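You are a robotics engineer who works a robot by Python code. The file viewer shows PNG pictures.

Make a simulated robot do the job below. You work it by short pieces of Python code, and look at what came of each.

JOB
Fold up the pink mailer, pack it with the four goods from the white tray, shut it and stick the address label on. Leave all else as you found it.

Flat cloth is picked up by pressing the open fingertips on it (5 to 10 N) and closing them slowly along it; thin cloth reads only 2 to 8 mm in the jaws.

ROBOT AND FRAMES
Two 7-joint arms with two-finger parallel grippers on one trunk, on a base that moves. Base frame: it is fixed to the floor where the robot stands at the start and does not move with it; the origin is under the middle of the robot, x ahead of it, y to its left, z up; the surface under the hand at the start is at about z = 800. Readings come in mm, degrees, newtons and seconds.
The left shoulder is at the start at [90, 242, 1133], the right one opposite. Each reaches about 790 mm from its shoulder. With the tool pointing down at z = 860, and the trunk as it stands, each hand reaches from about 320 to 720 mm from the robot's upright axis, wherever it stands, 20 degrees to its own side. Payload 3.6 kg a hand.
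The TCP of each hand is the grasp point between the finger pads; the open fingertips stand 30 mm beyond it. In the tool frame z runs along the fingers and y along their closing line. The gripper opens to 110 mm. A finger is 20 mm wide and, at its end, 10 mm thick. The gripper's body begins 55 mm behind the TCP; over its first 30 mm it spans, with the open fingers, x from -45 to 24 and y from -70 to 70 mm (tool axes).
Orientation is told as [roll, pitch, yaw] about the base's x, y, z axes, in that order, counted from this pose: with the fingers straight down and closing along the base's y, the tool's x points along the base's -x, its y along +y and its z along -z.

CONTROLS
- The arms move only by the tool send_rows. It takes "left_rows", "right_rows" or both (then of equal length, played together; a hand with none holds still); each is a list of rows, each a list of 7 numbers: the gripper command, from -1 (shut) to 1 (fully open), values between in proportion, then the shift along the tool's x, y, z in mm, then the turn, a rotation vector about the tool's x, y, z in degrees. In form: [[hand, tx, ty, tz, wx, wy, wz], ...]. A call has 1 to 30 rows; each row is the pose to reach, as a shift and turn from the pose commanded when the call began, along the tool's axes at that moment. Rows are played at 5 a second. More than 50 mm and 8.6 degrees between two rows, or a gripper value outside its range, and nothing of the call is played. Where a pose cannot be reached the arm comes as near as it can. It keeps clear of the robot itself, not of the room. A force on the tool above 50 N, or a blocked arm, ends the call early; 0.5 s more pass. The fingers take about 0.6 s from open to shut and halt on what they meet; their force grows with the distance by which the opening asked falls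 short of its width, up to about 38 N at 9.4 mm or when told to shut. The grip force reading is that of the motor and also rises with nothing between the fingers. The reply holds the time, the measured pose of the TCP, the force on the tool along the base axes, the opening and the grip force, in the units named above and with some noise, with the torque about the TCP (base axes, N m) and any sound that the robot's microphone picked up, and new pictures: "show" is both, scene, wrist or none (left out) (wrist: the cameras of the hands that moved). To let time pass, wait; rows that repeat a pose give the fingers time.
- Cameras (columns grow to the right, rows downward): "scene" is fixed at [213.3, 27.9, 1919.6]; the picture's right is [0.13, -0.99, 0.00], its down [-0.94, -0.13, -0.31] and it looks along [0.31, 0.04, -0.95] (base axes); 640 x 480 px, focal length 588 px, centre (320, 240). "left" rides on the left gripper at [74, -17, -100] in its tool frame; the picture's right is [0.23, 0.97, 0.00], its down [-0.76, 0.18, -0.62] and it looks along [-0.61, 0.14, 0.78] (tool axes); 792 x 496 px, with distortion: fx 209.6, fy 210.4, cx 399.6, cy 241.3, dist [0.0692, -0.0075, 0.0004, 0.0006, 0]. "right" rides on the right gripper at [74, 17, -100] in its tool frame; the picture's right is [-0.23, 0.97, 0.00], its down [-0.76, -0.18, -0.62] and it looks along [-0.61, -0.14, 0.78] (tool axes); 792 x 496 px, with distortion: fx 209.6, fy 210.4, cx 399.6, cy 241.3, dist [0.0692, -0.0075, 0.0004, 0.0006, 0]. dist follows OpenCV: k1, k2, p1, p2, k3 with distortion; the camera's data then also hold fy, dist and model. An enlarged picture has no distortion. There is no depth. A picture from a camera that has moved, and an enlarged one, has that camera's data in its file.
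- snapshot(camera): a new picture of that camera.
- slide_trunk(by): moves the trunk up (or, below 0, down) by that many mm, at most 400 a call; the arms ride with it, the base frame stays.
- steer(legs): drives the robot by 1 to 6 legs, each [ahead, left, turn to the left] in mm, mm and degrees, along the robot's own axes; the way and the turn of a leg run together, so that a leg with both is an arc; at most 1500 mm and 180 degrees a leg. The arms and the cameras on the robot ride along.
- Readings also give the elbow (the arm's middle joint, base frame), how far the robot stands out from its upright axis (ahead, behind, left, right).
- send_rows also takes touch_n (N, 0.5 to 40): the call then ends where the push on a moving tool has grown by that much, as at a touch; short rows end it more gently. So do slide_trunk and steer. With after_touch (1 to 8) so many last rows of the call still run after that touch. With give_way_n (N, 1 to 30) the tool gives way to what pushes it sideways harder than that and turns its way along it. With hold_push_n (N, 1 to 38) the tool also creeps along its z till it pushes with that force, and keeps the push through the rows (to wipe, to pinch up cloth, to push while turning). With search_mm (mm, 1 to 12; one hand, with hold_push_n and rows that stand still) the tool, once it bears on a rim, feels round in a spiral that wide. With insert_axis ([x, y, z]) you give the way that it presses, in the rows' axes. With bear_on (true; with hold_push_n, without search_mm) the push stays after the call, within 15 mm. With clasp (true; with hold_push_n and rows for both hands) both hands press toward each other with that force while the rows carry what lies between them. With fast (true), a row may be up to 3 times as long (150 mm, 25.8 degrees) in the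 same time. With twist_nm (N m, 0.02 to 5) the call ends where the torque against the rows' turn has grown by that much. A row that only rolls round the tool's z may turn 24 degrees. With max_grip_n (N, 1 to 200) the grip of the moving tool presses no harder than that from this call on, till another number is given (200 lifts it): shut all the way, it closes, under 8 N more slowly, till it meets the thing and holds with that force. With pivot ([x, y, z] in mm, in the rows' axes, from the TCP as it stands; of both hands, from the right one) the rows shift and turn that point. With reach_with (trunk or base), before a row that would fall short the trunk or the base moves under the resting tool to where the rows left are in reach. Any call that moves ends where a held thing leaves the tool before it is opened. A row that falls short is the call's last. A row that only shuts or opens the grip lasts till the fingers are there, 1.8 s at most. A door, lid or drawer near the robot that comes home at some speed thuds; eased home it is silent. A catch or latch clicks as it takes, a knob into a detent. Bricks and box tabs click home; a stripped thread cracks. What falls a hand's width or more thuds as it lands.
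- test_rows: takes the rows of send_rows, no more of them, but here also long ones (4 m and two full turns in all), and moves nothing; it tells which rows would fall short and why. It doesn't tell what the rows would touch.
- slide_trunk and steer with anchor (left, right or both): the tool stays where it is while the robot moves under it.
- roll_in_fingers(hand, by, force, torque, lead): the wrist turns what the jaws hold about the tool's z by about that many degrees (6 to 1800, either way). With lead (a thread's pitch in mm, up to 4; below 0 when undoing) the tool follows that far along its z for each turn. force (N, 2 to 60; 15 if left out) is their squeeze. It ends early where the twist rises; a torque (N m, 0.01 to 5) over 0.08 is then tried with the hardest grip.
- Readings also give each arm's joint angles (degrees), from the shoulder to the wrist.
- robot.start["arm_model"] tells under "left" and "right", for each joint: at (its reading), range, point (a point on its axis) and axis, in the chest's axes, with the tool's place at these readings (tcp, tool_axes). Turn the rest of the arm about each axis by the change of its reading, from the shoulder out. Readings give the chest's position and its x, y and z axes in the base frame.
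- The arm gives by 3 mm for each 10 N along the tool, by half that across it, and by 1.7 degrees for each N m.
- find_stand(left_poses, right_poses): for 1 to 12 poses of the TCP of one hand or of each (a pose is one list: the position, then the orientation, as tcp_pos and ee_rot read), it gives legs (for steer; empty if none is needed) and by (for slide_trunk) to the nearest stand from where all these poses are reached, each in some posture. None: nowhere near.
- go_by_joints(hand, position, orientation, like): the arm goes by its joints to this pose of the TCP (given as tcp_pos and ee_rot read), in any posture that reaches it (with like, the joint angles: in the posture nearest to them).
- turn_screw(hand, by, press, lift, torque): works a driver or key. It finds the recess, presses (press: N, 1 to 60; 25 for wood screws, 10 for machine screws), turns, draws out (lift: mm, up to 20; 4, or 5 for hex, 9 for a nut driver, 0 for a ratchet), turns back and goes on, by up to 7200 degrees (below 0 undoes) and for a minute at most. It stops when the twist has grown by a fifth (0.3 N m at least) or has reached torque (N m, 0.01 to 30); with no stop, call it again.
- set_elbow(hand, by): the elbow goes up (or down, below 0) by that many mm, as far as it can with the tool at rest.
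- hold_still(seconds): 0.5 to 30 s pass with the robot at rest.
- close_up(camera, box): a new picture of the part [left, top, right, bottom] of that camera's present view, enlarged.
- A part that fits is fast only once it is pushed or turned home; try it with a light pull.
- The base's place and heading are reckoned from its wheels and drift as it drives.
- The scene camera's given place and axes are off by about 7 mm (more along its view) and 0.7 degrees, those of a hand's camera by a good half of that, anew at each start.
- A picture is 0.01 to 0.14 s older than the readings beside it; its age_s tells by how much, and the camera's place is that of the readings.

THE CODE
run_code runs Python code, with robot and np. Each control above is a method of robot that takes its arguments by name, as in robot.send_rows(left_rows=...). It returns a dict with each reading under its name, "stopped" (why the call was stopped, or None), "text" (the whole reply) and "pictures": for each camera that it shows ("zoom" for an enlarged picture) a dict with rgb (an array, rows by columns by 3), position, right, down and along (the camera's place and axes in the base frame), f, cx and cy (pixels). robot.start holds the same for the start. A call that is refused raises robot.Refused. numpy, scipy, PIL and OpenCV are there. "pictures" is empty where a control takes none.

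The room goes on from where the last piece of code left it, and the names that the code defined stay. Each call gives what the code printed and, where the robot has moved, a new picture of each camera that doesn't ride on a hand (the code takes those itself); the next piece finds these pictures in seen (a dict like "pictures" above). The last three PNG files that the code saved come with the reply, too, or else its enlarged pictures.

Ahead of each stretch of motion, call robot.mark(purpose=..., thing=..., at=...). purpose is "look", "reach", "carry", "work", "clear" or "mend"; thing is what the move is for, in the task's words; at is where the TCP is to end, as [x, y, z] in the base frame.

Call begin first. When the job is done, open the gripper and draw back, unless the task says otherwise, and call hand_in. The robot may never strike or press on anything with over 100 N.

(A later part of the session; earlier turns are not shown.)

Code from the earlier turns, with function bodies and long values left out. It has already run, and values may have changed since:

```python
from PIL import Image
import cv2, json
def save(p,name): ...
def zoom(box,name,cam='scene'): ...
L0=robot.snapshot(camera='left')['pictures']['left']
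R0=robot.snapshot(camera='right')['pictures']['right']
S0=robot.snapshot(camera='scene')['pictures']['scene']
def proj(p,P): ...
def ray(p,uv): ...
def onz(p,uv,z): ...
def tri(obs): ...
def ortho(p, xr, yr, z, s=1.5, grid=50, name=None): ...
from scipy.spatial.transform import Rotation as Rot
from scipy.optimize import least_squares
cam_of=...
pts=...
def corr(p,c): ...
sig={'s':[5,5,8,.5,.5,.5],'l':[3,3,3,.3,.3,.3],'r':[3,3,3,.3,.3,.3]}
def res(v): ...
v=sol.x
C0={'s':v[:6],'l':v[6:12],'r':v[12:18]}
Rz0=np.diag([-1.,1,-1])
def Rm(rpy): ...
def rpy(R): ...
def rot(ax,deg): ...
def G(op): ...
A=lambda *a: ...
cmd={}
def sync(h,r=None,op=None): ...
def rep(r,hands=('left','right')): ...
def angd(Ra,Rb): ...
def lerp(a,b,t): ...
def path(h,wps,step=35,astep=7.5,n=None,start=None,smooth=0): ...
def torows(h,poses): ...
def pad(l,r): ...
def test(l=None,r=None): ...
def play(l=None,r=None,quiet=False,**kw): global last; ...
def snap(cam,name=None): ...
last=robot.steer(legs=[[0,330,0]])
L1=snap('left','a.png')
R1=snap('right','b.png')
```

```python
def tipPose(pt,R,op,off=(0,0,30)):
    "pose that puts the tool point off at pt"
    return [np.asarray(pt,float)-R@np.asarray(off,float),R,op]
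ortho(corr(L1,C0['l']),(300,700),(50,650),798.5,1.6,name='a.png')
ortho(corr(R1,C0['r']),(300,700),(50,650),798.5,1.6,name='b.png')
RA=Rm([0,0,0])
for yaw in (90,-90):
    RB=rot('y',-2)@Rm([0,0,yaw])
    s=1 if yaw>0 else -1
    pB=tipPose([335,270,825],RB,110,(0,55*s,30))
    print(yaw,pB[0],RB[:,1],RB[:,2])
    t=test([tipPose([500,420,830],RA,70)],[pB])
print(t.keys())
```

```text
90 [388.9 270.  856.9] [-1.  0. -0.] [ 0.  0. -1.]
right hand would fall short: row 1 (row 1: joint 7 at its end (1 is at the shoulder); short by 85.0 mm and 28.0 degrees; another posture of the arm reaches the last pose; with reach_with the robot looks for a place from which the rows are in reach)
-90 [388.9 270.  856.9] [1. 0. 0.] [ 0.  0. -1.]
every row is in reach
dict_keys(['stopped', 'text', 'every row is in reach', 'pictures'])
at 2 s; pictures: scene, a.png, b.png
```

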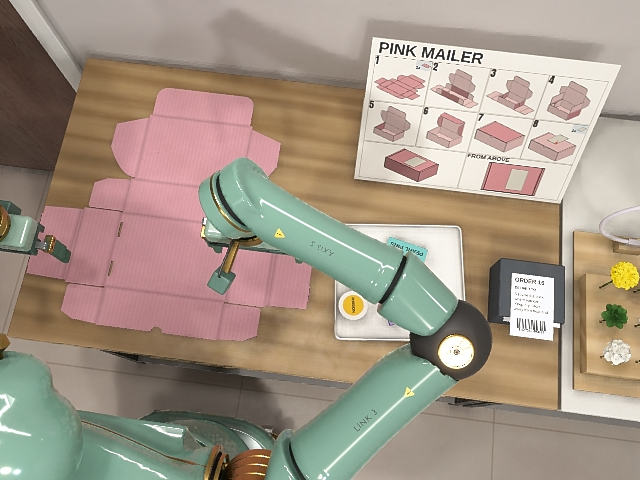

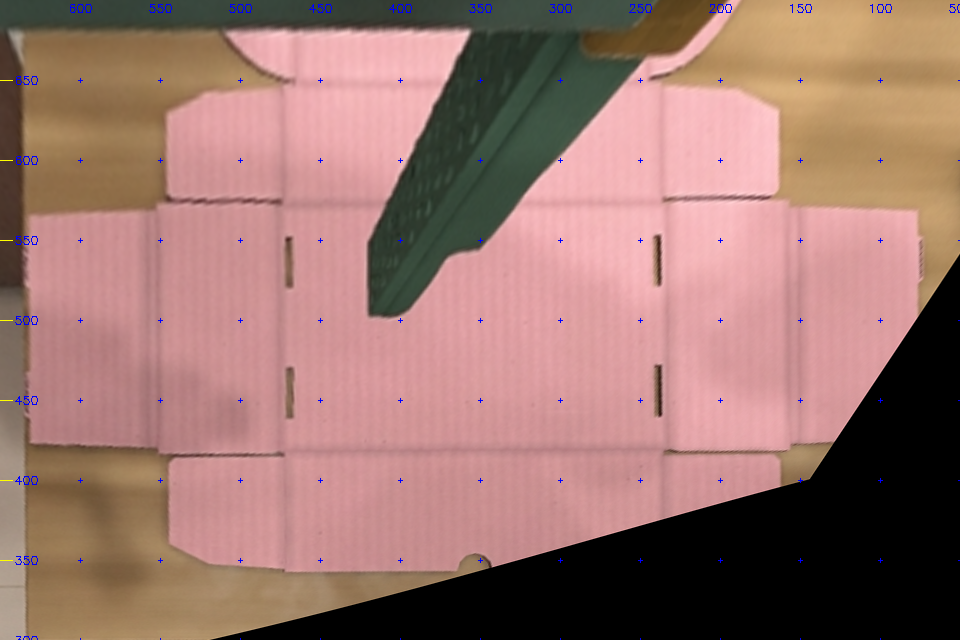

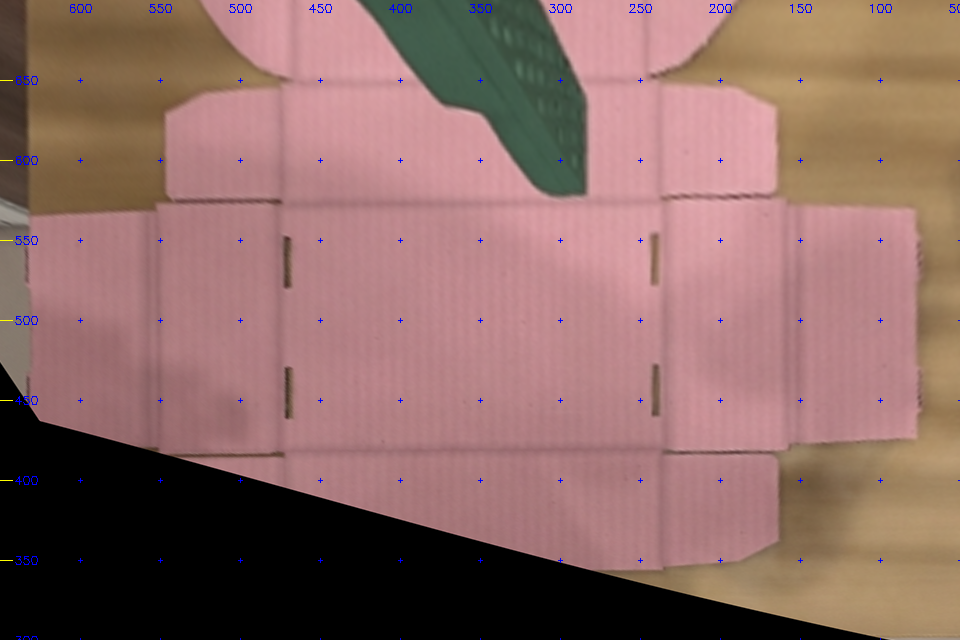

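```python
AM=robot.start['arm_model']
def fk(h,q,r=None):
    r=r or last; m=AM[h]; Rc=np.array(r['chest axes']).T; pc=np.array(r['chest position'])
    R=np.eye(3);t=np.zeros(3);P=[]
    for i in range(7):
        pt=np.array(m['point'][i]);ax=np.array(m['axis'][i])
        P.append(R@pt+t)
        Ri=rot(ax,q[i]-m['at'][i]); t=t+R@(pt-Ri@pt); R=R@Ri
    p=R@np.array(m['tcp'])+t; Rt=R@np.array(m['tool_axes']).T
    return pc+Rc@p,Rc@Rt,np.array([pc+Rc@x for x in P])
def ik(h,pose,q0,w=0.02):
    q0=np.array(q0,float)
    def f(q):
        p,R,_=fk(h,q)
        return np.r_[p-pose[0],3*np.degrees(Rot.from_matrix(R@pose[1].T).as_rotvec()),w*(q-q0)]
    s=least_squares(f,q0,max_nfev=30); return s.x,np.linalg.norm(s.fun[:6])
def ikpath(h,poses,q=None,every=1,pr=True):
    q=np.array(last[h+'_joint angles']) if q is None else q; rg=np.array(AM[h]['range']); out=[]
    for i,ps in enumerate(poses):
        q,e=ik(h,ps,q); out.append(q)
        bad=[j+1 for j in range(7) if q[j]<rg[j,0]+3 or q[j]>rg[j,1]-3]
        if pr and (i%every==0 or i==len(poses)-1): print(i,np.round(q).astype(int),'err %.1f'%e,'el',np.round(fk(h,q)[2][3]).astype(int),'LIMIT %s'%bad if bad else '')
    return out
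for h in('left','right'):
    p,R,P=fk(h,last[h+'_joint angles']); print(p,rpy(R),P[3],last[h+'_tcp_pos'])
RB=rot('y',-2)@Rm([0,0,-89.7])
preB=tipPose([334,440,822],RB,110,(0,-55,30))
preA=tipPose([505,295,822],Rm([0,0,0]),70)
pl=path('left',[preB]);pr_=path('right',[preA],n=len(pl))
ikpath('left',pl,every=4);ikpath('right',pr_,every=4)
test(pl,pr_);
```

```text
[ 402.1  530.7 1024.7] [ 0.3 -1.   0.1] [ 302.6  800.7 1180.2] [422.4, 531.5, 1017.9]
[ 426.6  147.2 1113.2] [-0.4 -1.6 -0. ] [ 304.3 -110.  1246.6] [449.1, 146.9, 1104.9]
0 [ 108   49  -86  123  139 -118  107] err 0.0 el [ 316  791 1163] 
4 [  95   44  -82  126  128 -118   84] err 0.0 el [ 334  771 1112] 
8 [  83   38  -80  126  117 -120   59] err 0.0 el [ 342  746 1056] 
11 [  74   34  -79  125  108 -121   39] err 0.0 el [ 339  725 1013] 
0 [ 125   42  -93  110 -109  119 -152] err 0.0 el [ 324  -95 1233] 
4 [ 113   34  -94  108 -115  109 -141] err 0.0 el [ 362  -59 1188] 
8 [ 103   24  -97   99 -121  101 -136] err 0.0 el [ 389  -11 1138] 
11 [  96   16  -99   89 -124   95 -135] err 0.0 el [ 398   32 1098] 
every row is in reach
at 2 s; pictures: scene
```

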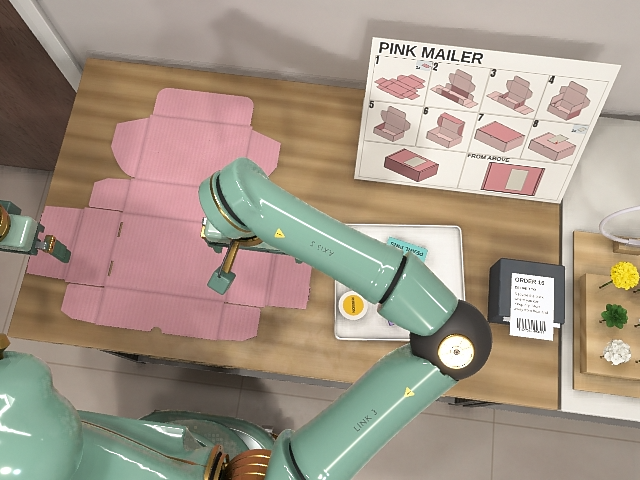

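```python
robot.mark(purpose='reach',thing='pink mailer front wall',at=[float(x) for x in preB[0]])
play(pl,pr_)
L2=snap('left','a.png');R2=snap('right','b.png')
```

```text
left joints allow a turn about the tool's z of: [230.0, -140.0] | right joints allow a turn about the tool's z of: [330.0, -40.0]
t 6.0 stopped: None
  left [386.  442.7 850. ] [  2.1   0.  -89.7] F [ 0.2 -0.6  0.2] T [-0.01, 0.03, 0.0] op 109.8 gf 0.1 J [  75   35  -81  130  107 -122   43] el [ 337  731 1016]
  right [504.4 293.3 851.5] [-0.1  0.1  0. ] F [-0.3  0.  -0.1] T [0.02, -0.02, -0.03] op 69.7 gf 0.1 J [  97   18  -99   95 -126   95 -130] el [ 395   25 1106]
at 6 s; pictures: scene, a.png, b.png
```

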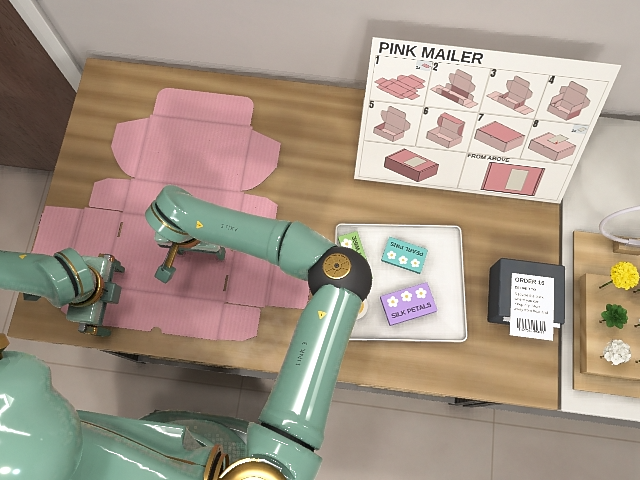

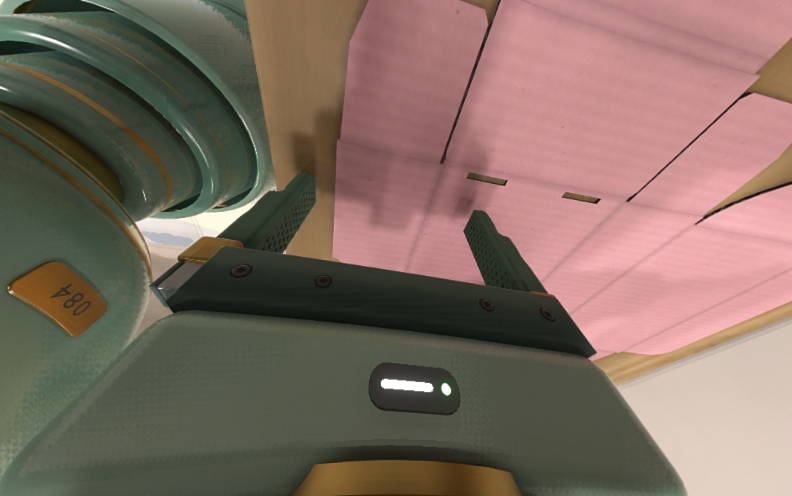

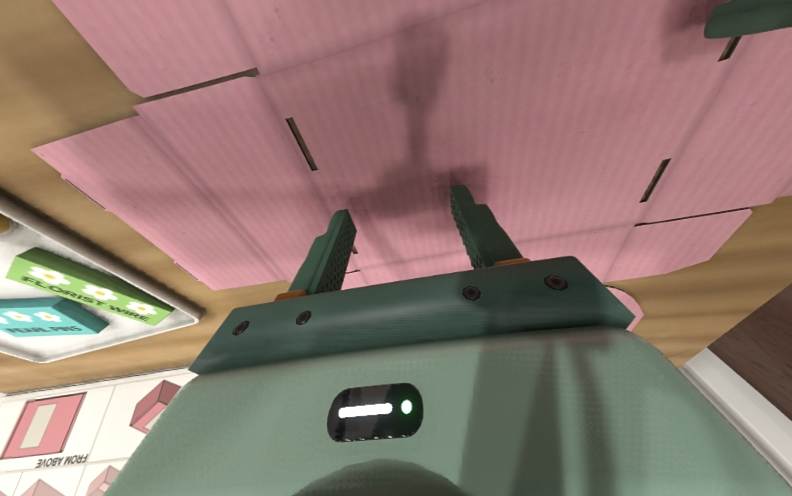

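```python
print(robot.snapshot(camera='left').keys())
def pink(im):
    im=im.astype(float); return (im[...,2]-im[...,1]*0.93)/(im.sum(-1)+30)*3+ (im[...,0]-im[...,1])/(im.sum(-1)+30)
def slotc(p,c,z=798.5,s=4):
    xr=(c[0]-24,c[0]+24);yr=(c[1]-12,c[1]+12)
    im=ortho(p,xr,yr,z,s,0); k=pink(im); hi=np.median(k); lo=np.percentile(k,3)
    w=np.clip((hi-k)/(hi-lo),0,1); m=(w>0.5).astype(np.uint8)
    n,lab,st,ce=cv2.connectedComponentsWithStats(m); i=1+np.argmax(st[1:,4])
    return A(xr[1]-(ce[i][1]+.5)/s,yr[1]-(ce[i][0]+.5)/s,z),st[i,2:4]/s,im
SL={'Rn':(456,239.5),'Rf':(538,239.5),'Ln':(454.5,469.5),'Lf':(536.5,469.5)}
views={'L0':(L0,'l',0,['Rn','Rf','Ln','Lf']),'R0':(R0,'r',0,['Rn','Rf']),'L1':(L1,'l',1,['Rn','Rf','Ln','Lf']),'R1':(R1,'r',1,['Rn','Rf','Ln','Lf']),'L2':(L2,'l',1,['Ln','Lf']),'R2':(R2,'r',1,['Rn','Lf'])}
obs=[];ims=[]
for vn,(p,k,o,ss) in views.items():
    q=corr(p,C0[k]) if vn!='L2' else p
    for s_ in ss:
        c,sz,im=slotc(q,SL[s_]); ims.append(im); obs.append((vn,s_,proj(q,c))); print(vn,s_,c,sz)
Image.fromarray(np.vstack([np.hstack(ims[:9]),np.hstack(ims[9:18])])).save('a.png')
fl1=zoom([285,155,345,215],'b.png','left');fl2=zoom([450,195,510,255],'c.png','left')
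```

```text
dict_keys(['stopped', 'text', 'taken', 'pictures'])
L0 Rn [452.2 238.7 798.5] [ 5.  29.5]
L0 Rf [532.5 239.1 798.5] [ 6.  30.5]
L0 Ln [451.7 467.3 798.5] [ 6.2 29.8]
L0 Lf [533.4 467.6 798.5] [ 6.  26.5]
R0 Rn [452.5 237.8 798.5] [ 4.5 31. ]
R0 Rf [533.2 238.2 798.5] [ 5.  29.8]
L1 Rn [455.3 239.1 798.5] [ 4. 31.]
L1 Rf [536.3 239.6 798.5] [ 4.5 30.5]
L1 Ln [453.8 469.  798.5] [ 5.2 30.2]
L1 Lf [535.3 469.5 798.5] [ 5.5 29. ]
R1 Rn [455.1 239.9 798.5] [ 6.2 30.5]
R1 Rf [537.6 240.3 798.5] [ 6.2 30.5]
R1 Ln [453.7 469.  798.5] [ 5. 31.]
R1 Lf [535.9 469.9 798.5] [ 5.5 29.2]
L2 Ln [449.9 470.  798.5] [ 4.5 30.5]
L2 Lf [530.6 470.7 798.5] [ 4.2 30. ]
R2 Rn [453.1 239.  798.5] [ 4.  31.5]
R2 Lf [533.5 468.6 798.5] [ 3.8 30.5]
at 6 s; pictures: a.png, b.png, c.png
```

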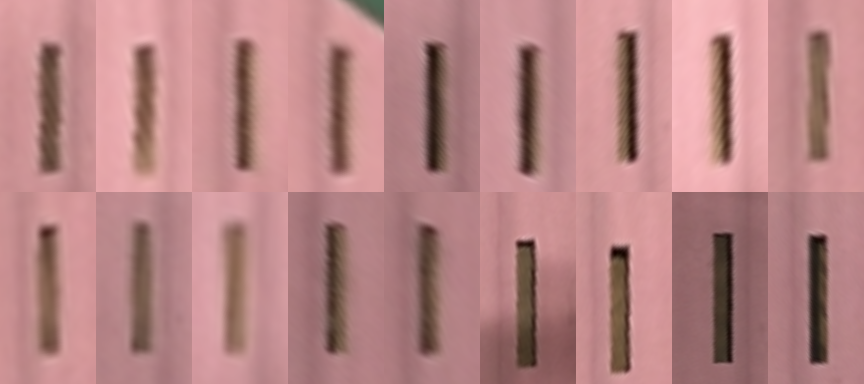

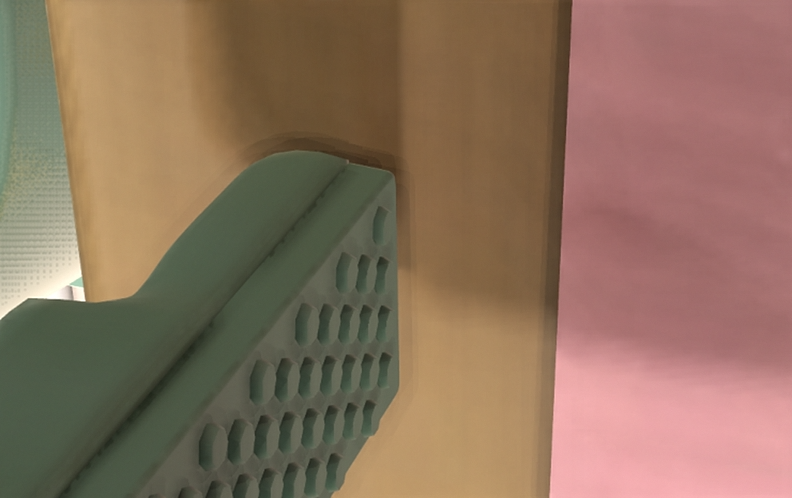

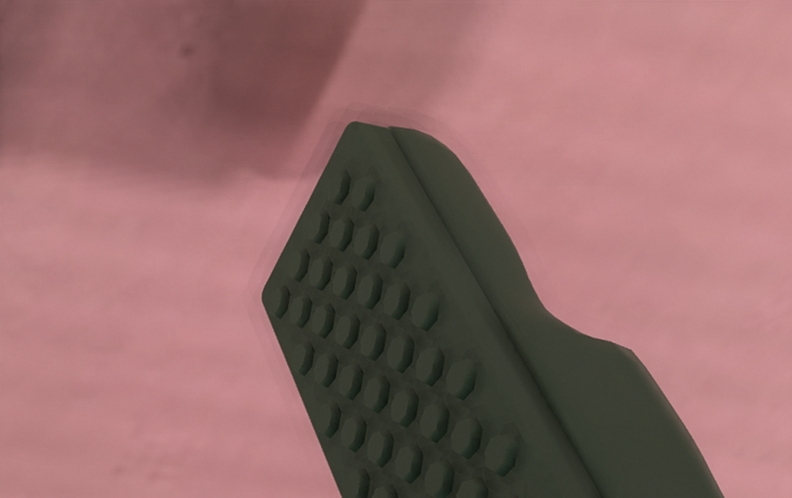

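```python
fr1=zoom([320,195,380,255],'a.png','right');fr2=zoom([425,170,485,230],'b.png','right')
print(last['left_opening'],last['right_opening'])
def toolfromcam(h,p):
    s=1 if h=='left' else -1
    return None
for h,ps in(('left',(fl1,fl2)),('right',(fr1,fr2))):
    P=np.array(last[h+'_tcp_pos']);R=Rm(last[h+'_ee_rot']);o=last[h+'_opening']/2
    for p,sy in zip(ps,(-1,1)):
        print(h,sy,[proj(p,P+R@A(sx*10,sy*o,30)) for sx in(1,-1)])
```

```text
109.8 69.7
left -1 [array([418.2, 198.2]), array([419.8, 422.5])]
left 1 [array([366.2, 148.5]), array([270.5, 329.6])]
right -1 [array([357.5, 134.6]), array([442.3, 322. ])]
right 1 [array([325.7, 162.2]), array([347.9, 377.5])]
at 6 s; pictures: a.png, b.png
```

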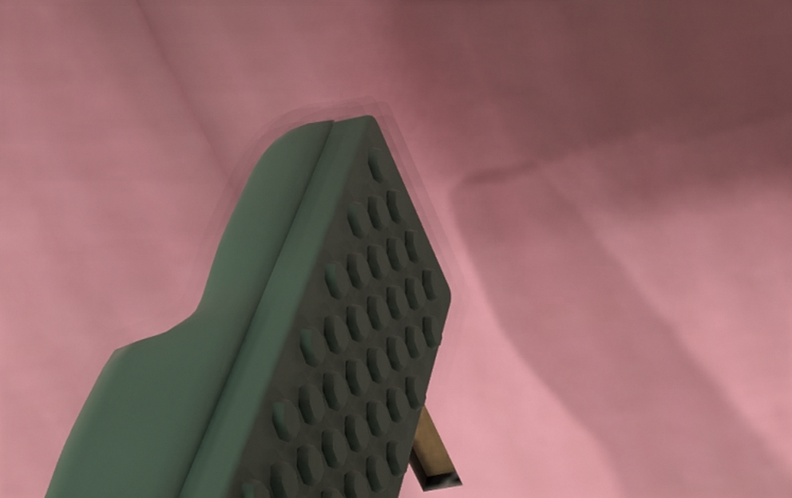

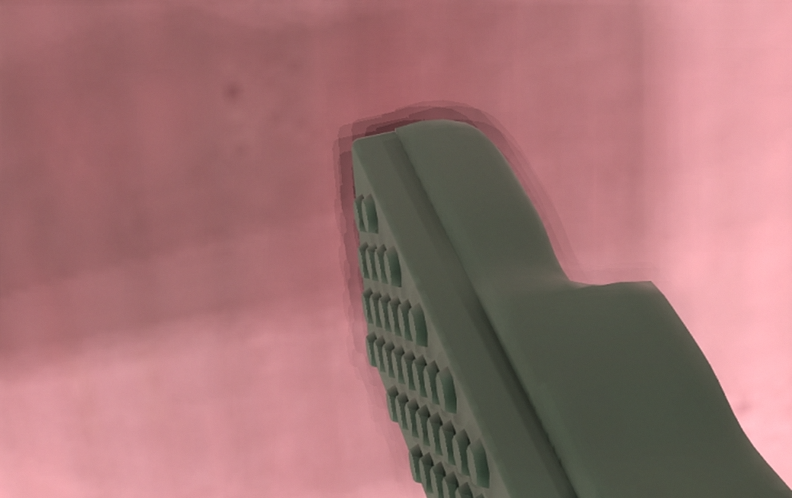

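```python
def ccorr(p,c,base):
    "correction in the frame of the (unzoomed) camera axes base"
    return corr(p,np.r_[base@c[:3],base@c[3:]])
def camR(p): return np.array([p['right'],p['down'],p['along']]).T
fing={'l':[(fl1,(396,171),(10,-1)),(fl1,(399,392),(-10,-1)),(fl2,(353,119),(10,1)),(fl2,(261,297),(-10,1))],
      'r':[(fr1,(374,113),(10,-1)),(fr1,(452,298),(-10,-1)),(fr2,(352,139),(10,1)),(fr2,(369,360),(-10,1))]}
# camera in tool frame from readings
def camtool(h,p,r):
    R=Rm(r[h+'_ee_rot']); return R.T@(p['position']-np.array(r[h+'_tcp_pos'])),R.T@camR(p)
CT={'l':camtool('left',L2,last),'r':camtool('right',R2,last)}
print(CT, camtool('left',L0,robot.start),camtool('right',R0,robot.start))
def toolof(k,p,B=None):
    R=(camR(p) if B is None else B)@CT[k][1].T; return p['position']-R@CT[k][0],R
vn_=list(views); sn=list(SL); names=list(pts)
XB=v[18:].reshape(-1,3).copy()
def res2(w,full=False):
    C={'s':w[:6],'l':w[6:12],'r':w[12:18]}; od=w[18:21]; tz,ty=w[21:23]; V=w[23:59].reshape(6,6); S=w[59:71].reshape(4,3); X=w[71:].reshape(-1,3); o=[]
    def cam(vn,p=None):
        P,k,oo,_=views[vn]; return corr(ccorr(p or P,C[k],camR(P)),V[vn_.index(vn)])
    for vn,s_,uv in obs:
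        x=S[sn.index(s_)]
        if views[vn][2]==0: x=rot('z',od[2])@(x-A(0,330,0))+A(od[0],330+od[1],0)
        o+=list((proj(cam(vn),x)-uv)/0.35)
    for n,x in zip(names,X):
        for p,uv in pts[n]:
            k=cam_of[id(p)]; q=corr(p,C['s']) if k=='s' else cam('L0' if k=='l' else 'R0',p)
            o+=list((proj(q,x)-uv)/1.2)
        if x[2]<805: o.append((x[2]-S[:,2].mean())/0.7)
    for k,P,op in(('l',L2,109.8),('r',R2,69.7)):
        tp,tR=toolof(k,P)
        for p,uv,(sx,sy) in fing[k]: o+=list((proj(ccorr(p,C[k],camR(P)),tp+tR@A(sx,sy*(op/2+ty),tz))-uv)/3)
    for k in C:o+=list(C[k]/sig[k])
    o+=list(od/[6,6,.6])+[(tz-30)/2,ty/1]+list((V/[.5,.5,.5,.12,.12,.12]).ravel())+list((S[:,2]-S[:,2].mean())/0.2)
    return np.array(o)
w0=np.r_[C0['s'],np.zeros(12),0,0,1e-3,30,0,np.zeros(36),np.array([[*SL[s],798.5] for s in sn]).ravel(),XB.ravel()]
def _res(w):
    r_=res2(w); return np.r_[r_,np.zeros(420-len(r_))]
s2=least_squares(_res,w0,loss='soft_l1',max_nfev=25); w=s2.x
np.set_printoptions(precision=2,suppress=True,linewidth=170)
print(w[:18].reshape(3,6),w[18:23],w[23:59].reshape(6,6),w[59:71].reshape(4,3),np.sqrt(np.mean(s2.fun**2)),sep='\n')
CC={'s':w[:6].copy(),'l':w[6:12].copy(),'r':w[12:18].copy()}; OD=w[18:21].copy(); XW=dict(zip(names,w[71:].reshape(-1,3)))
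```

```text
{'l': (array([  74.1,  -16.2, -101.2]), array([[ 0.2, -0.8, -0.6],
       [ 1. ,  0.2,  0.1],
       [-0. , -0.6,  0.8]])), 'r': (array([ 74.4,  18.9, -97.6]), array([[-0.2, -0.8, -0.6],
       [ 1. , -0.2, -0.1],
       [ 0. , -0.6,  0.8]]))} (array([  74.7,  -16.4, -100.8]), array([[ 0.2, -0.8, -0.6],
       [ 1. ,  0.2,  0.1],
       [-0. , -0.6,  0.8]])) (array([  73.9,   18.5, -101.5]), array([[-0.2, -0.8, -0.6],
       [ 1. , -0.2, -0.1],
       [-0. , -0.6,  0.8]]))
[[ 0.82 -2.32 -4.49 -0.23  0.43 -0.17]
 [ 1.07  1.53  0.22 -0.03  0.09  0.23]
 [-1.36  0.91  0.47  0.04 -0.   -0.33]]
[-2.05  0.58 -0.15 31.8   0.66]
[[ 0.01  0.29  0.04  0.01 -0.01  0.05]
 [-0.23 -0.05 -0.09  0.02  0.    0.01]
 [-0.08  0.02 -0.02  0.01  0.02  0.  ]
 [-0.15 -0.14 -0.05 -0.04  0.09 -0.01]
 [ 0.46  0.13  0.19  0.01 -0.08  0.03]
 [ 0.27  0.25 -0.19  0.03 -0.02  0.  ]]
[[454.84 238.94 798.21]
 [535.85 239.47 798.19]
 [453.44 468.5  798.2 ]
 [535.35 468.96 798.23]]
0.41430242630227865
at 6 s; pictures: none, as the robot has not moved
```

```python
np.set_printoptions(precision=1,suppress=True,linewidth=170)
for i in range(4):
    print(snap('left')['position'],snap('right')['position'])
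print(L2['position'],R2['position'])
r0=last
last=robot.hold_still(seconds=0.5); rep(last); print(last['text'])
print(snap('left')['position'],snap('right')['position'])
print(cmd['left'][0],cmd['right'][0])
```

```text
[365.7 516.7 950.5] [430.2 312.4 949.2]
[365.7 516.7 950.5] [430.2 312.4 949.2]
[365.7 516.7 950.5] [430.2 312.4 949.2]
[365.7 516.7 950.5] [430.2 312.4 949.2]
[365.7 516.7 950.5] [430.2 312.4 949.2]
t 6.5 stopped: None
  left [386.1 442.7 850. ] [  2.1   0.  -89.7] F [ 0.2  0.3 -0.1] T [0.02, -0.02, -0.01] op 109.8 gf 0.1 J [  75   35  -81  130  108 -122   43] el [ 337  731 1016]
  right [504.1 293.7 851.8] [-0.1  0.1  0. ] F [-0.6 -0.6 -0.4] T [-0.01, -0.04, 0.02] op 69.7 gf 0.1 J [  97   18  -99   95 -126   95 -130] el [ 395   25 1106]
   left_mean force [-0.29, -0.02, 0.26]
   right_mean force [-0.18, 0.14, 0.12]
clock: 6.5
left_tcp_pos: [386.1, 442.7, 850.0]
left_ee_rot: [2.1, 0.0, -89.7]
left_ft_force: [0.2, 0.3, -0.1]
left_mean force: [-0.29, -0.02, 0.26]
left_ft_torque: [0.02, -0.02, -0.01]
left_opening: 109.8
left_grasp_force: 0.1
left_joint angles: [74.8, 34.9, -81.2, 129.5, 107.5, -121.8, 43.1]
left_elbow: [337.0, 730.6, 1016.2]
right_tcp_pos: [504.1, 293.7, 851.8]
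right_ee_rot: [-0.1, 0.1, 0.0]
right_ft_force: [-0.6, -0.6, -0.4]
right_mean force: [-0.18, 0.14, 0.12]
right_ft_torque: [-0.01, -0.04, 0.02]
right_opening: 69.7
right_grasp_force: 0.1
right_joint angles: [96.7, 17.8, -99.3, 95.3, -125.5, 95.4, -130.1]
right_elbow: [395.1, 25.2, 1106.0]
trunk travel left (down, up): [-250.0, 513.0]
robot x, y, heading: [2.2, 332.6, 0.4]
stands out: [562.0, 270.0, 461.0, 371.0]
chest position: [97.0, 332.4, 1136.8]
chest axes: [[0.9761, 0.0008, -0.2172], [-0.0008, 1.0, 0.0], [0.2172, 0.0002, 0.9761]]
[365.8 516.8 950.5] [429.8 312.7 949.5]
[387.9 440.3 853.9] [505. 295. 852.]
at 7 s; pictures: scene
```

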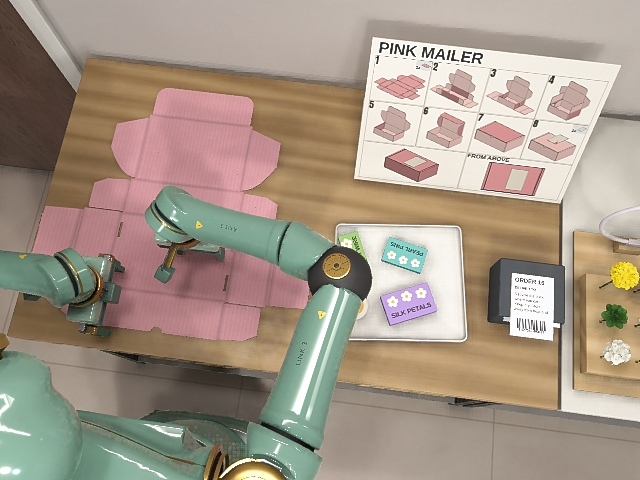

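```python
NOM={'l':A(74,-17,-100),'r':A(74,17,-100)}
def tcpcam(k,p):
    R=camR(p)@CT[k][1].T; return p['position']-R@NOM[k],rpy(R)
for k,ps,rs in(('l',(L0,L1,L2),([423.4,196.7,1018.7],[422.4,531.5,1017.9],[386,442.7,850])),('r',(R0,R1,R2),([448.7,-183.5,1105.4],[449.1,146.9,1104.9],[504.4,293.3,851.5]))):
    for p,t in zip(ps,rs): c=tcpcam(k,p); print(k,c[0],c[1],'read-cam',np.array(t)-c[0])
for h in('left','right'):
    p,R,P=fk(h,last[h+'_joint angles']); print(p,rpy(R),last[h+'_tcp_pos'])
```

```text
l [ 422.6  197.2 1019.4] [0.1 0.2 0.1] read-cam [ 0.8 -0.5 -0.7]
l [ 423.3  531.3 1019. ] [0.3 0.2 0.2] read-cam [-0.9  0.2 -1.1]
l [386.7 442.8 851.2] [  2.1  -0.  -89.7] read-cam [-0.7 -0.1 -1.2]
r [ 448.8 -181.8 1106.8] [-0.3 -0.1 -0. ] read-cam [-0.1 -1.7 -1.4]
r [ 450.3  149.6 1106.1] [-0.4 -0.2  0.1] read-cam [-1.2 -2.7 -1.2]
r [504.  295.2 849.1] [-0.1  0.1 -0. ] read-cam [ 0.4 -1.9  2.4]
[369.  442.1 856.8] [  3.3  -0.  -89.7] [386.1, 442.7, 850.0]
[486.2 293.9 859.9] [-0.1 -1.3 -0.1] [504.1, 293.7, 851.8]
at 7 s; pictures: none, as the robot has not moved
```

```python
def s2cur(p):
    q=corr(p,CC['s']); R=rot('z',-OD[2]); q['position']=R@(q['position']-A(OD[0],330+OD[1],0))+A(0,330,0)
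    for k in('right','down','along'): q[k]=R@q[k]
    return q
def cal(cam,p,base=None):
    return s2cur(p) if cam=='scene' else ccorr(p,CC[cam[0]],camR(base or p))
def shot(cam,name=None,box=None):
    b=snap(cam); p=b if box is None else robot.close_up(camera=cam,box=[float(x) for x in box])['pictures']['zoom']
    if name: save(p,name)
    return cal(cam,p,b)
q=shot('left',None,[270,20,560,270])
ortho(q,(320,440),(400,560),798.2,6,10,name='a.png')
sync('left');sync('right')
robot.mark(purpose='work',thing='pink mailer base (hold down)',at=[504,294,828])
p0=cmd['right']
play(r=[[p0[0]+A(0,0,-d),Rm([0,0,0]),70] for d in(8,15,19,22,25,28,31)],touch_n=6)
```

```text
right joints allow a turn about the tool's z of: [330.0, -40.0] | stopped in row 5 (right hand): the force on the tool changed by as much as was asked; the commanded pose now lies on the row's line, as far along as the tool got
t 8.2 stopped: stopped in row 5 (right hand): the force on the tool changed by as much as was asked; the commanded pose now lies on the row's line, as far along as the tool got
  left [385.9 443.2 850.3] [  2.1   0.  -89.7] F [-0.8 -1.  -0.2] T [0.03, -0.01, 0.0] op 109.8 gf 0.1 J [  75   35  -81  130  108 -122   43] el [ 335  733 1017]
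  right [504.8 294.4 833.8] [-0.1  0.1  0. ] F [0.  0.8 0. ] T [0.0, -0.01, 0.02] op 69.7 gf 0.0 J [  95   18 -100   94 -126   94 -130] el [ 397   26 1094]
at 8 s; pictures: scene, a.png
```

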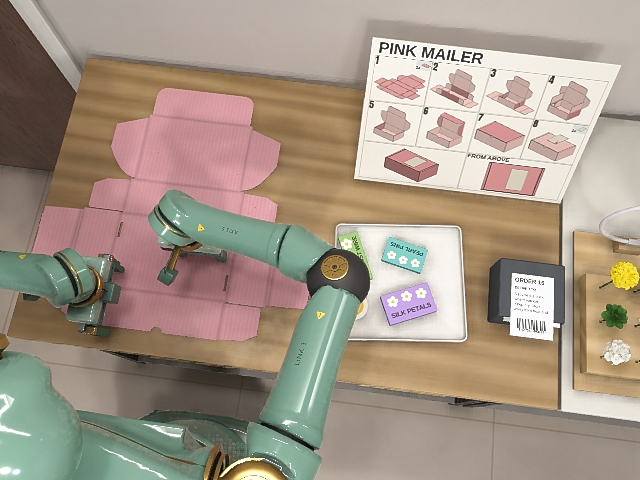

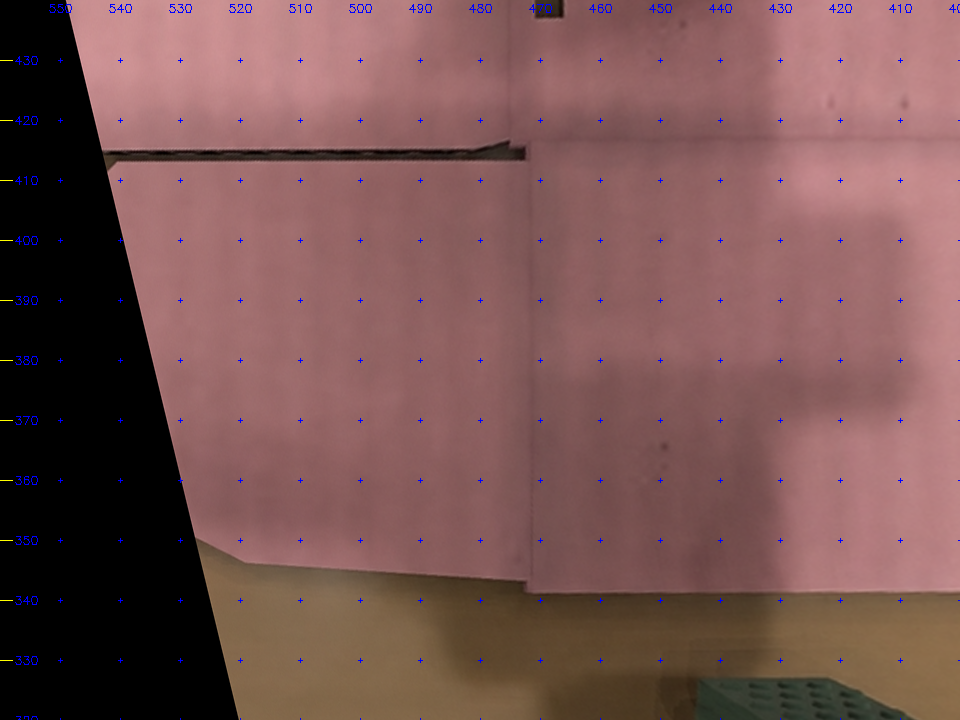

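```python
play(r=[cmd['right']]*4,hold_push_n=18,bear_on=True)
robot.mark(purpose='reach',thing='pink mailer front wall',at=[391,443,830])
p0=cmd['left']
play(l=[[p0[0]+A(min(d,10)*.4,0,-d),RB,110] for d in(7,12,15,17,19,21,23,25)],touch_n=3)
print(tcpcam('l',snap('left')),tcpcam('r',snap('right')))
shot('left','a.png',[285,155,365,215]);
```

```text
right joints allow a turn about the tool's z of: [330.0, -40.0]
t 9.2 stopped: None
  left [385.3 443.7 851.5] [  2.1   0.  -89.7] F [-0.3  0.3  0.2] T [0.02, -0.01, -0.01] op 109.8 gf 0.0 J [  75   35  -81  130  107 -122   43] el [ 335  733 1017]
  right [504.1 295.1 833.8] [ 0.  -0.1 -0.1] F [-2.  -2.3 19.1] T [-0.01, 0.06, -0.03] op 69.8 gf 0.1 J [  95   17 -100   94 -126   93 -130] el [ 394   28 1095]
   left_mean force [0.33, 0.13, 0.06]
   right_mean force [-1.38, -2.23, 15.43]
left joints allow a turn about the tool's z of: [220.0, -140.0] | stopped in row 7 (left hand): the force on the tool changed by as much as was asked; the commanded pose now lies on the row's line, as far along as the tool got
t 11.2 stopped: stopped in row 7 (left hand): the force on the tool changed by as much as was asked; the commanded pose now lies on the row's line, as far along as the tool got
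  left [389.4 444.2 832.9] [  2.1   0.  -89.7] F [ 0.4 -0.7  0.7] T [0.02, 0.0, 0.02] op 109.8 gf 0.1 J [  72   35  -81  128  103 -120   40] el [ 328  729 1004]
  right [504.1 295.1 833.9] [ 0.  -0.1 -0.1] F [-1.8 -3.7 18.3] T [0.01, 0.07, 0.01] op 69.8 gf 0.0 J [  95   17 -100   94 -126   93 -130] el [ 394   28 1095]
(array([387.2, 443.6, 832.8]), array([  2.2,  -0.1, -89.6])) (array([504.2, 296.2, 833.7]), array([-0.1, -0.1, -0.1]))
at 11 s; pictures: scene, a.png
```

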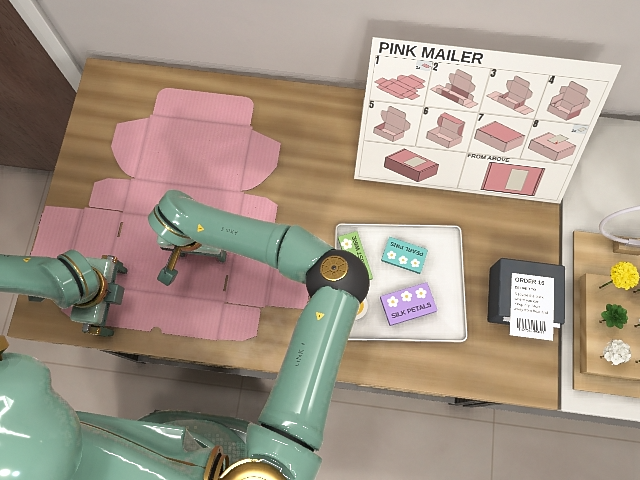

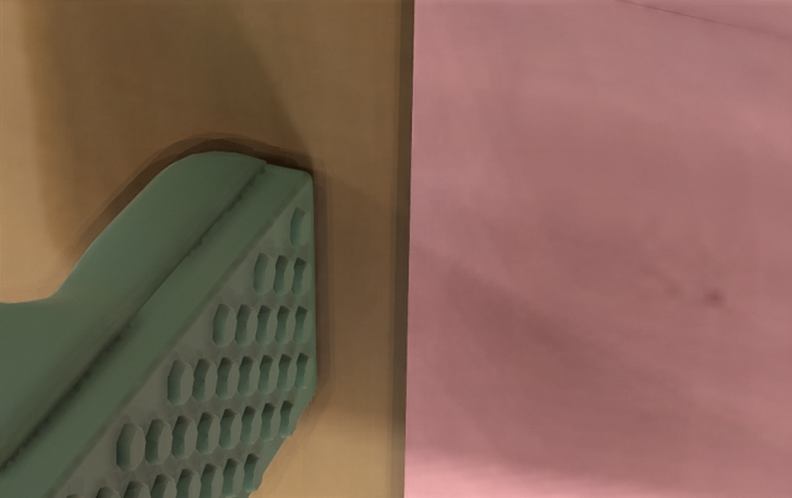

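```python
robot.mark(purpose='work',thing='pink mailer front wall',at=[397,444,833])
p0=cmd['left']
play(l=[[p0[0]+A(d,0,0),RB,110] for d in(2,4,5,6,7,8,9,10,11)],touch_n=4)
print(tcpcam('l',snap('left')))
shot('left','a.png',[285,155,365,215]);
```

```text
left joints allow a turn about the tool's z of: [220.0, -140.0] | stopped in row 9 (left hand): the force on the tool changed by as much as was asked; the commanded pose now lies on the row's line, as far along as the tool got
t 13.5 stopped: stopped in row 9 (left hand): the force on the tool changed by as much as was asked; the commanded pose now lies on the row's line, as far along as the tool got
  left [396.6 443.3 832.5] [  1.7  -0.1 -89.8] F [0.2 0.2 0. ] T [0.02, 0.02, -0.01] op 109.8 gf 0.1 J [  72   35  -80  126  104 -120   38] el [ 330  730 1004]
  right [504.4 295.4 833.9] [ 0.  -0.1 -0.2] F [-1.3 -2.4 18.2] T [-0.04, 0.06, -0.06] op 69.6 gf 0.0 J [  95   17 -100   94 -126   93 -130] el [ 394   26 1096]
(array([396.2, 444.4, 833.4]), array([  1.8,  -0.1, -89.8]))
at 13 s; pictures: scene, a.png
```

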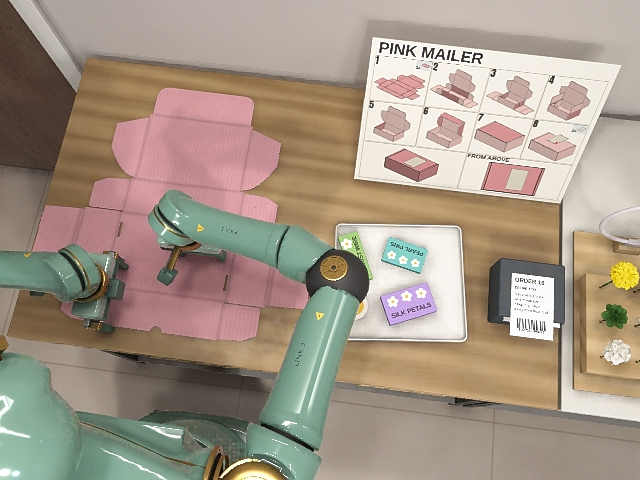

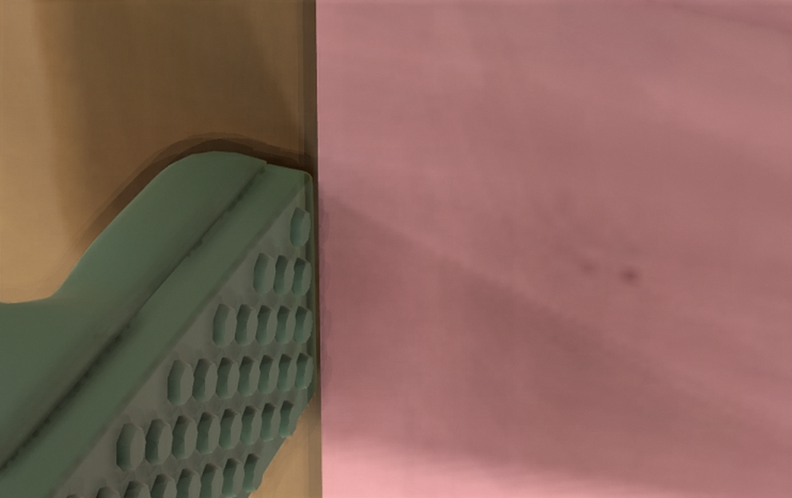

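```python
offB=A(0,-55,31)
sync('left')
RB0=cmd['left'][1]; tip0=cmd['left'][0]+RB0@offB; print(tip0)
HF=tip0+A(75.4,0,0)
def arcF(th,pre,phi):
    t=np.radians(th); pt=HF+(75.4-pre)*A(-np.cos(t),0,np.sin(t))
    return tipPose(pt,rot('y',-phi)@RB0,110,offB)
ps=[arcF(0,1.2,0),arcF(0,2.2,0),arcF(0,2.2,0)]+[arcF(t,2.2,t*.5) for t in(1,2.5,5,8,12,12,12)]
play(l=ps)
print(tcpcam('l',snap('left')))
shot('left','a.png');shot('left','b.png',[285,155,365,215]);
```

```text
[342.5 443.1 799.9]
left joints allow a turn about the tool's z of: [220.0, -130.0]
t 15.5 stopped: None
  left [395.7 444.9 852.8] [  8.1   0.  -89.7] F [ 0.   0.5 -0.2] T [0.02, -0.01, 0.01] op 109.8 gf 0.1 J [  75   35  -82  131  102 -122   44] el [ 337  733 1016]
  right [504.6 295.5 833.9] [ 0.  -0.1 -0.2] F [ 0.3 -2.2 18.2] T [-0.05, 0.03, -0.08] op 69.7 gf 0.0 J [  95   17 -100   94 -126   93 -130] el [ 394   26 1096]
   left_mean force [0.07, -0.56, 0.47]
   right_mean force [-0.74, -1.47, 17.74]
(array([395.1, 443.5, 854.7]), array([  8.1,  -0.1, -89.6]))
at 16 s; pictures: scene, a.png, b.png
```

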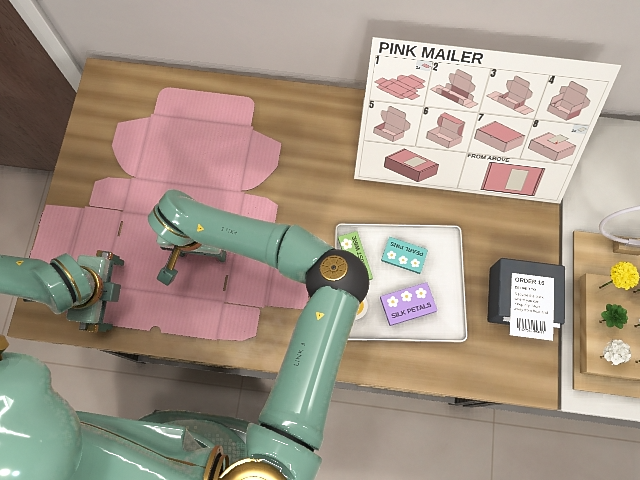

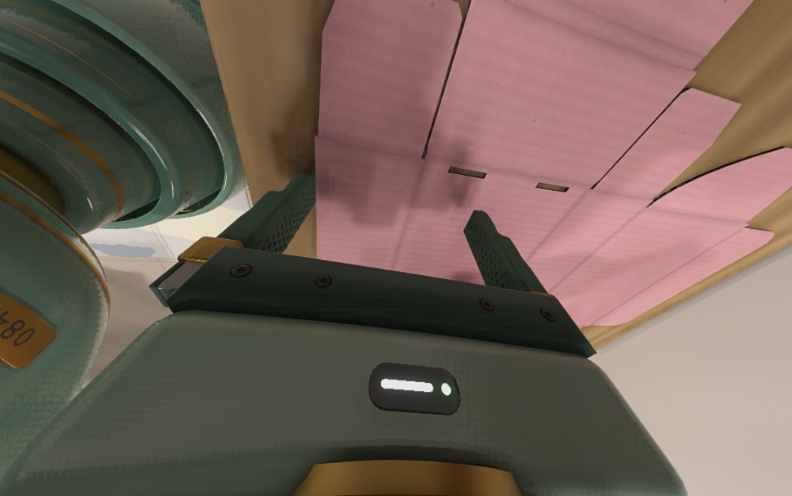

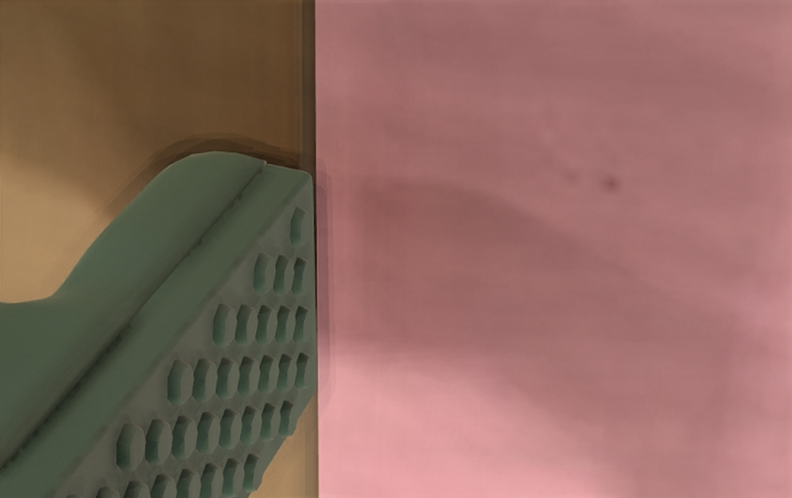

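```python
q=shot('left',None,[270,20,560,270])
ortho(q,(320,440),(400,560),798.2,6,10,name='a.png')
print(tcpcam('l',snap('left')))
```

```text
(array([395.1, 443.5, 854.7]), array([  8.1,  -0.1, -89.6]))
at 16 s; pictures: a.png
```

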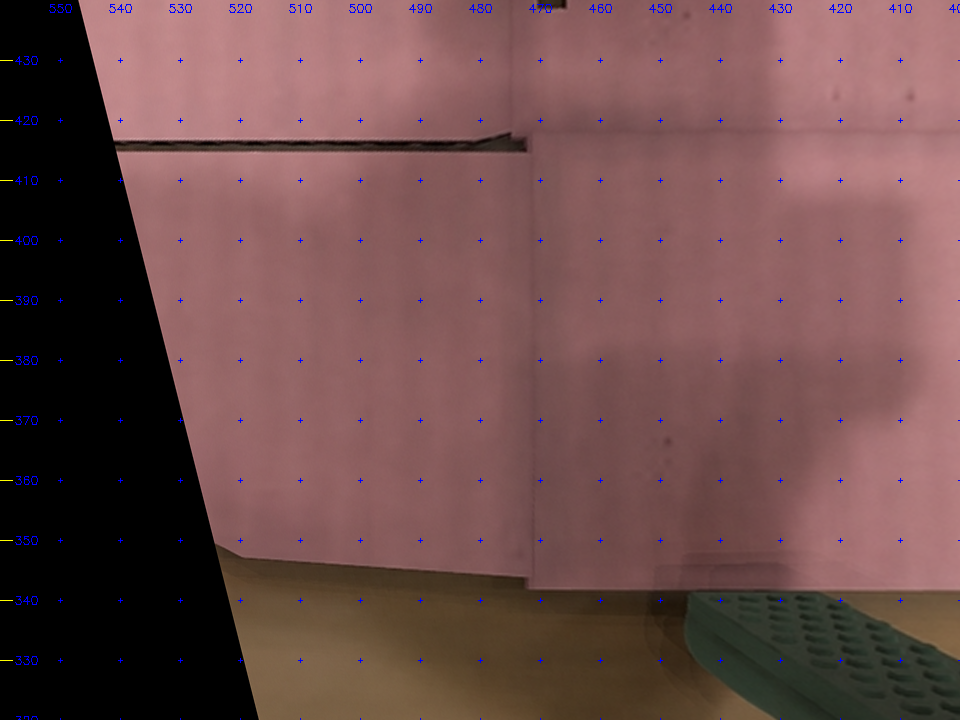

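```python
robot.mark(purpose='mend',thing='pink mailer front wall',at=[400,444,832])
RB1=rot('y',-1.5)@Rm([0,0,-89.7])
T=lambda dx,dz,R=None:tipPose(tip0+A(dx,0,dz),RB1 if R is None else R,110,offB)
play(l=[T(-2,10,rot('y',-3)@RB1),T(-3,4),T(-3,1),T(-2.5,-0.7),T(-1,-0.7),T(1,-0.7),T(2.5,-0.7),T(3.5,-0.7),T(3.5,-0.7),T(3.5,-0.7),T(3.5,-0.7)])
print(tcpcam('l',snap('left')))
shot('left','b.png',[285,155,365,215]);
```

```text
left joints allow a turn about the tool's z of: [220.0, -140.0]
t 17.8 stopped: None
  left [397.1 445.  830.9] [  1.3  -0.1 -89.8] F [-5.2  1.5  1.7] T [0.01, 0.2, -0.06] op 109.8 gf 0.2 J [  72   35  -81  125  104 -119   37] el [ 332  728 1002]
  right [504.5 295.5 833.9] [ 0.  -0.2 -0.2] F [ 0.3 -1.  16.9] T [-0.01, -0.02, -0.11] op 69.7 gf 0.0 J [  95   17 -100   94 -126   93 -130] el [ 394   26 1096]
   left_mean force [-4.72, 0.53, 1.19]
   right_mean force [0.44, -1.69, 17.06]
(array([398.2, 444.9, 830.8]), array([  1.4,  -0.1, -89.8]))
at 18 s; pictures: scene, b.png
```

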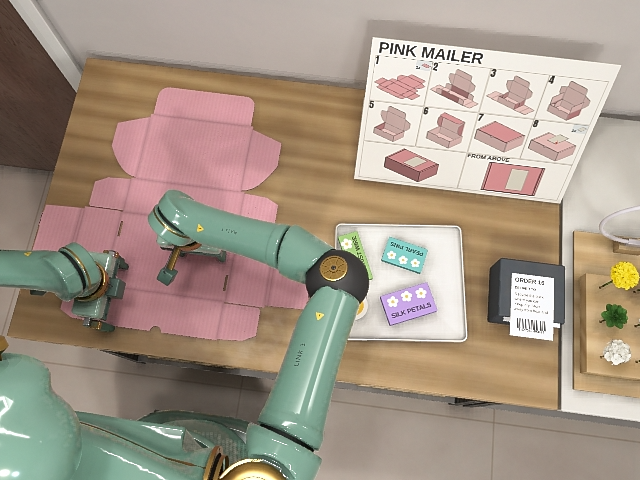

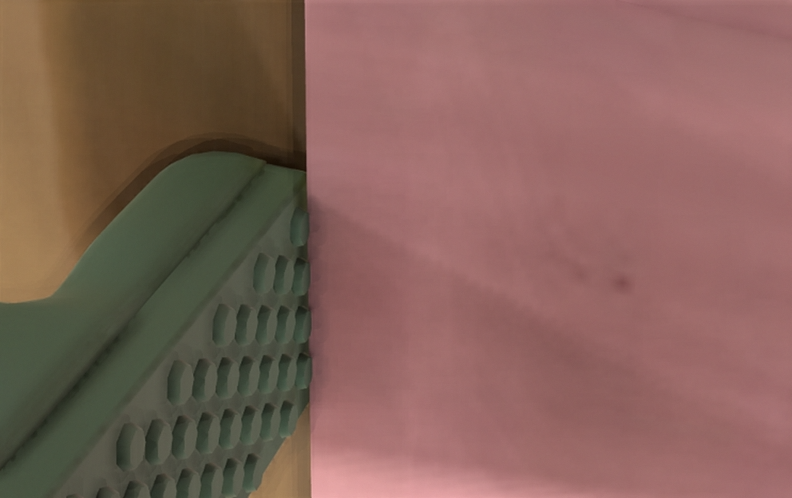

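```python
robot.mark(purpose='work',thing='pink mailer front wall',at=[400,444,842])
HF=tip0+A(75.4,0,-0.7)
def arcF(th,pre,phi):
    t=np.radians(th); pt=HF+(75.4-pre)*A(-np.cos(t),0,np.sin(t))
    return tipPose(pt,rot('y',-phi)@RB1,110,offB)
play(l=[arcF(0,4.5,0)]+[arcF(t,5,0) for t in(.7,1.5,3,5,7,7,7,7)])
shot('left','b.png',[285,155,365,215]);
```

```text
left joints allow a turn about the tool's z of: [220.0, -140.0]
t 19.7 stopped: None
  left [400.2 444.7 838.2] [  1.5   0.  -89.9] F [-5.   2.  -1.8] T [0.06, 0.07, -0.08] op 109.8 gf 0.3 J [  74   35  -81  126  105 -120   38] el [ 333  731 1009]
  right [505.  294.3 833.7] [ 0.  -0.3 -0.4] F [ 0.9 -0.5 16.7] T [-0.04, 0.01, -0.2] op 69.7 gf 0.1 J [  95   17 -100   94 -126   93 -130] el [ 394   26 1096]
   left_mean force [-4.53, 1.52, -1.72]
   right_mean force [1.18, -1.48, 16.82]
at 20 s; pictures: scene, b.png
```

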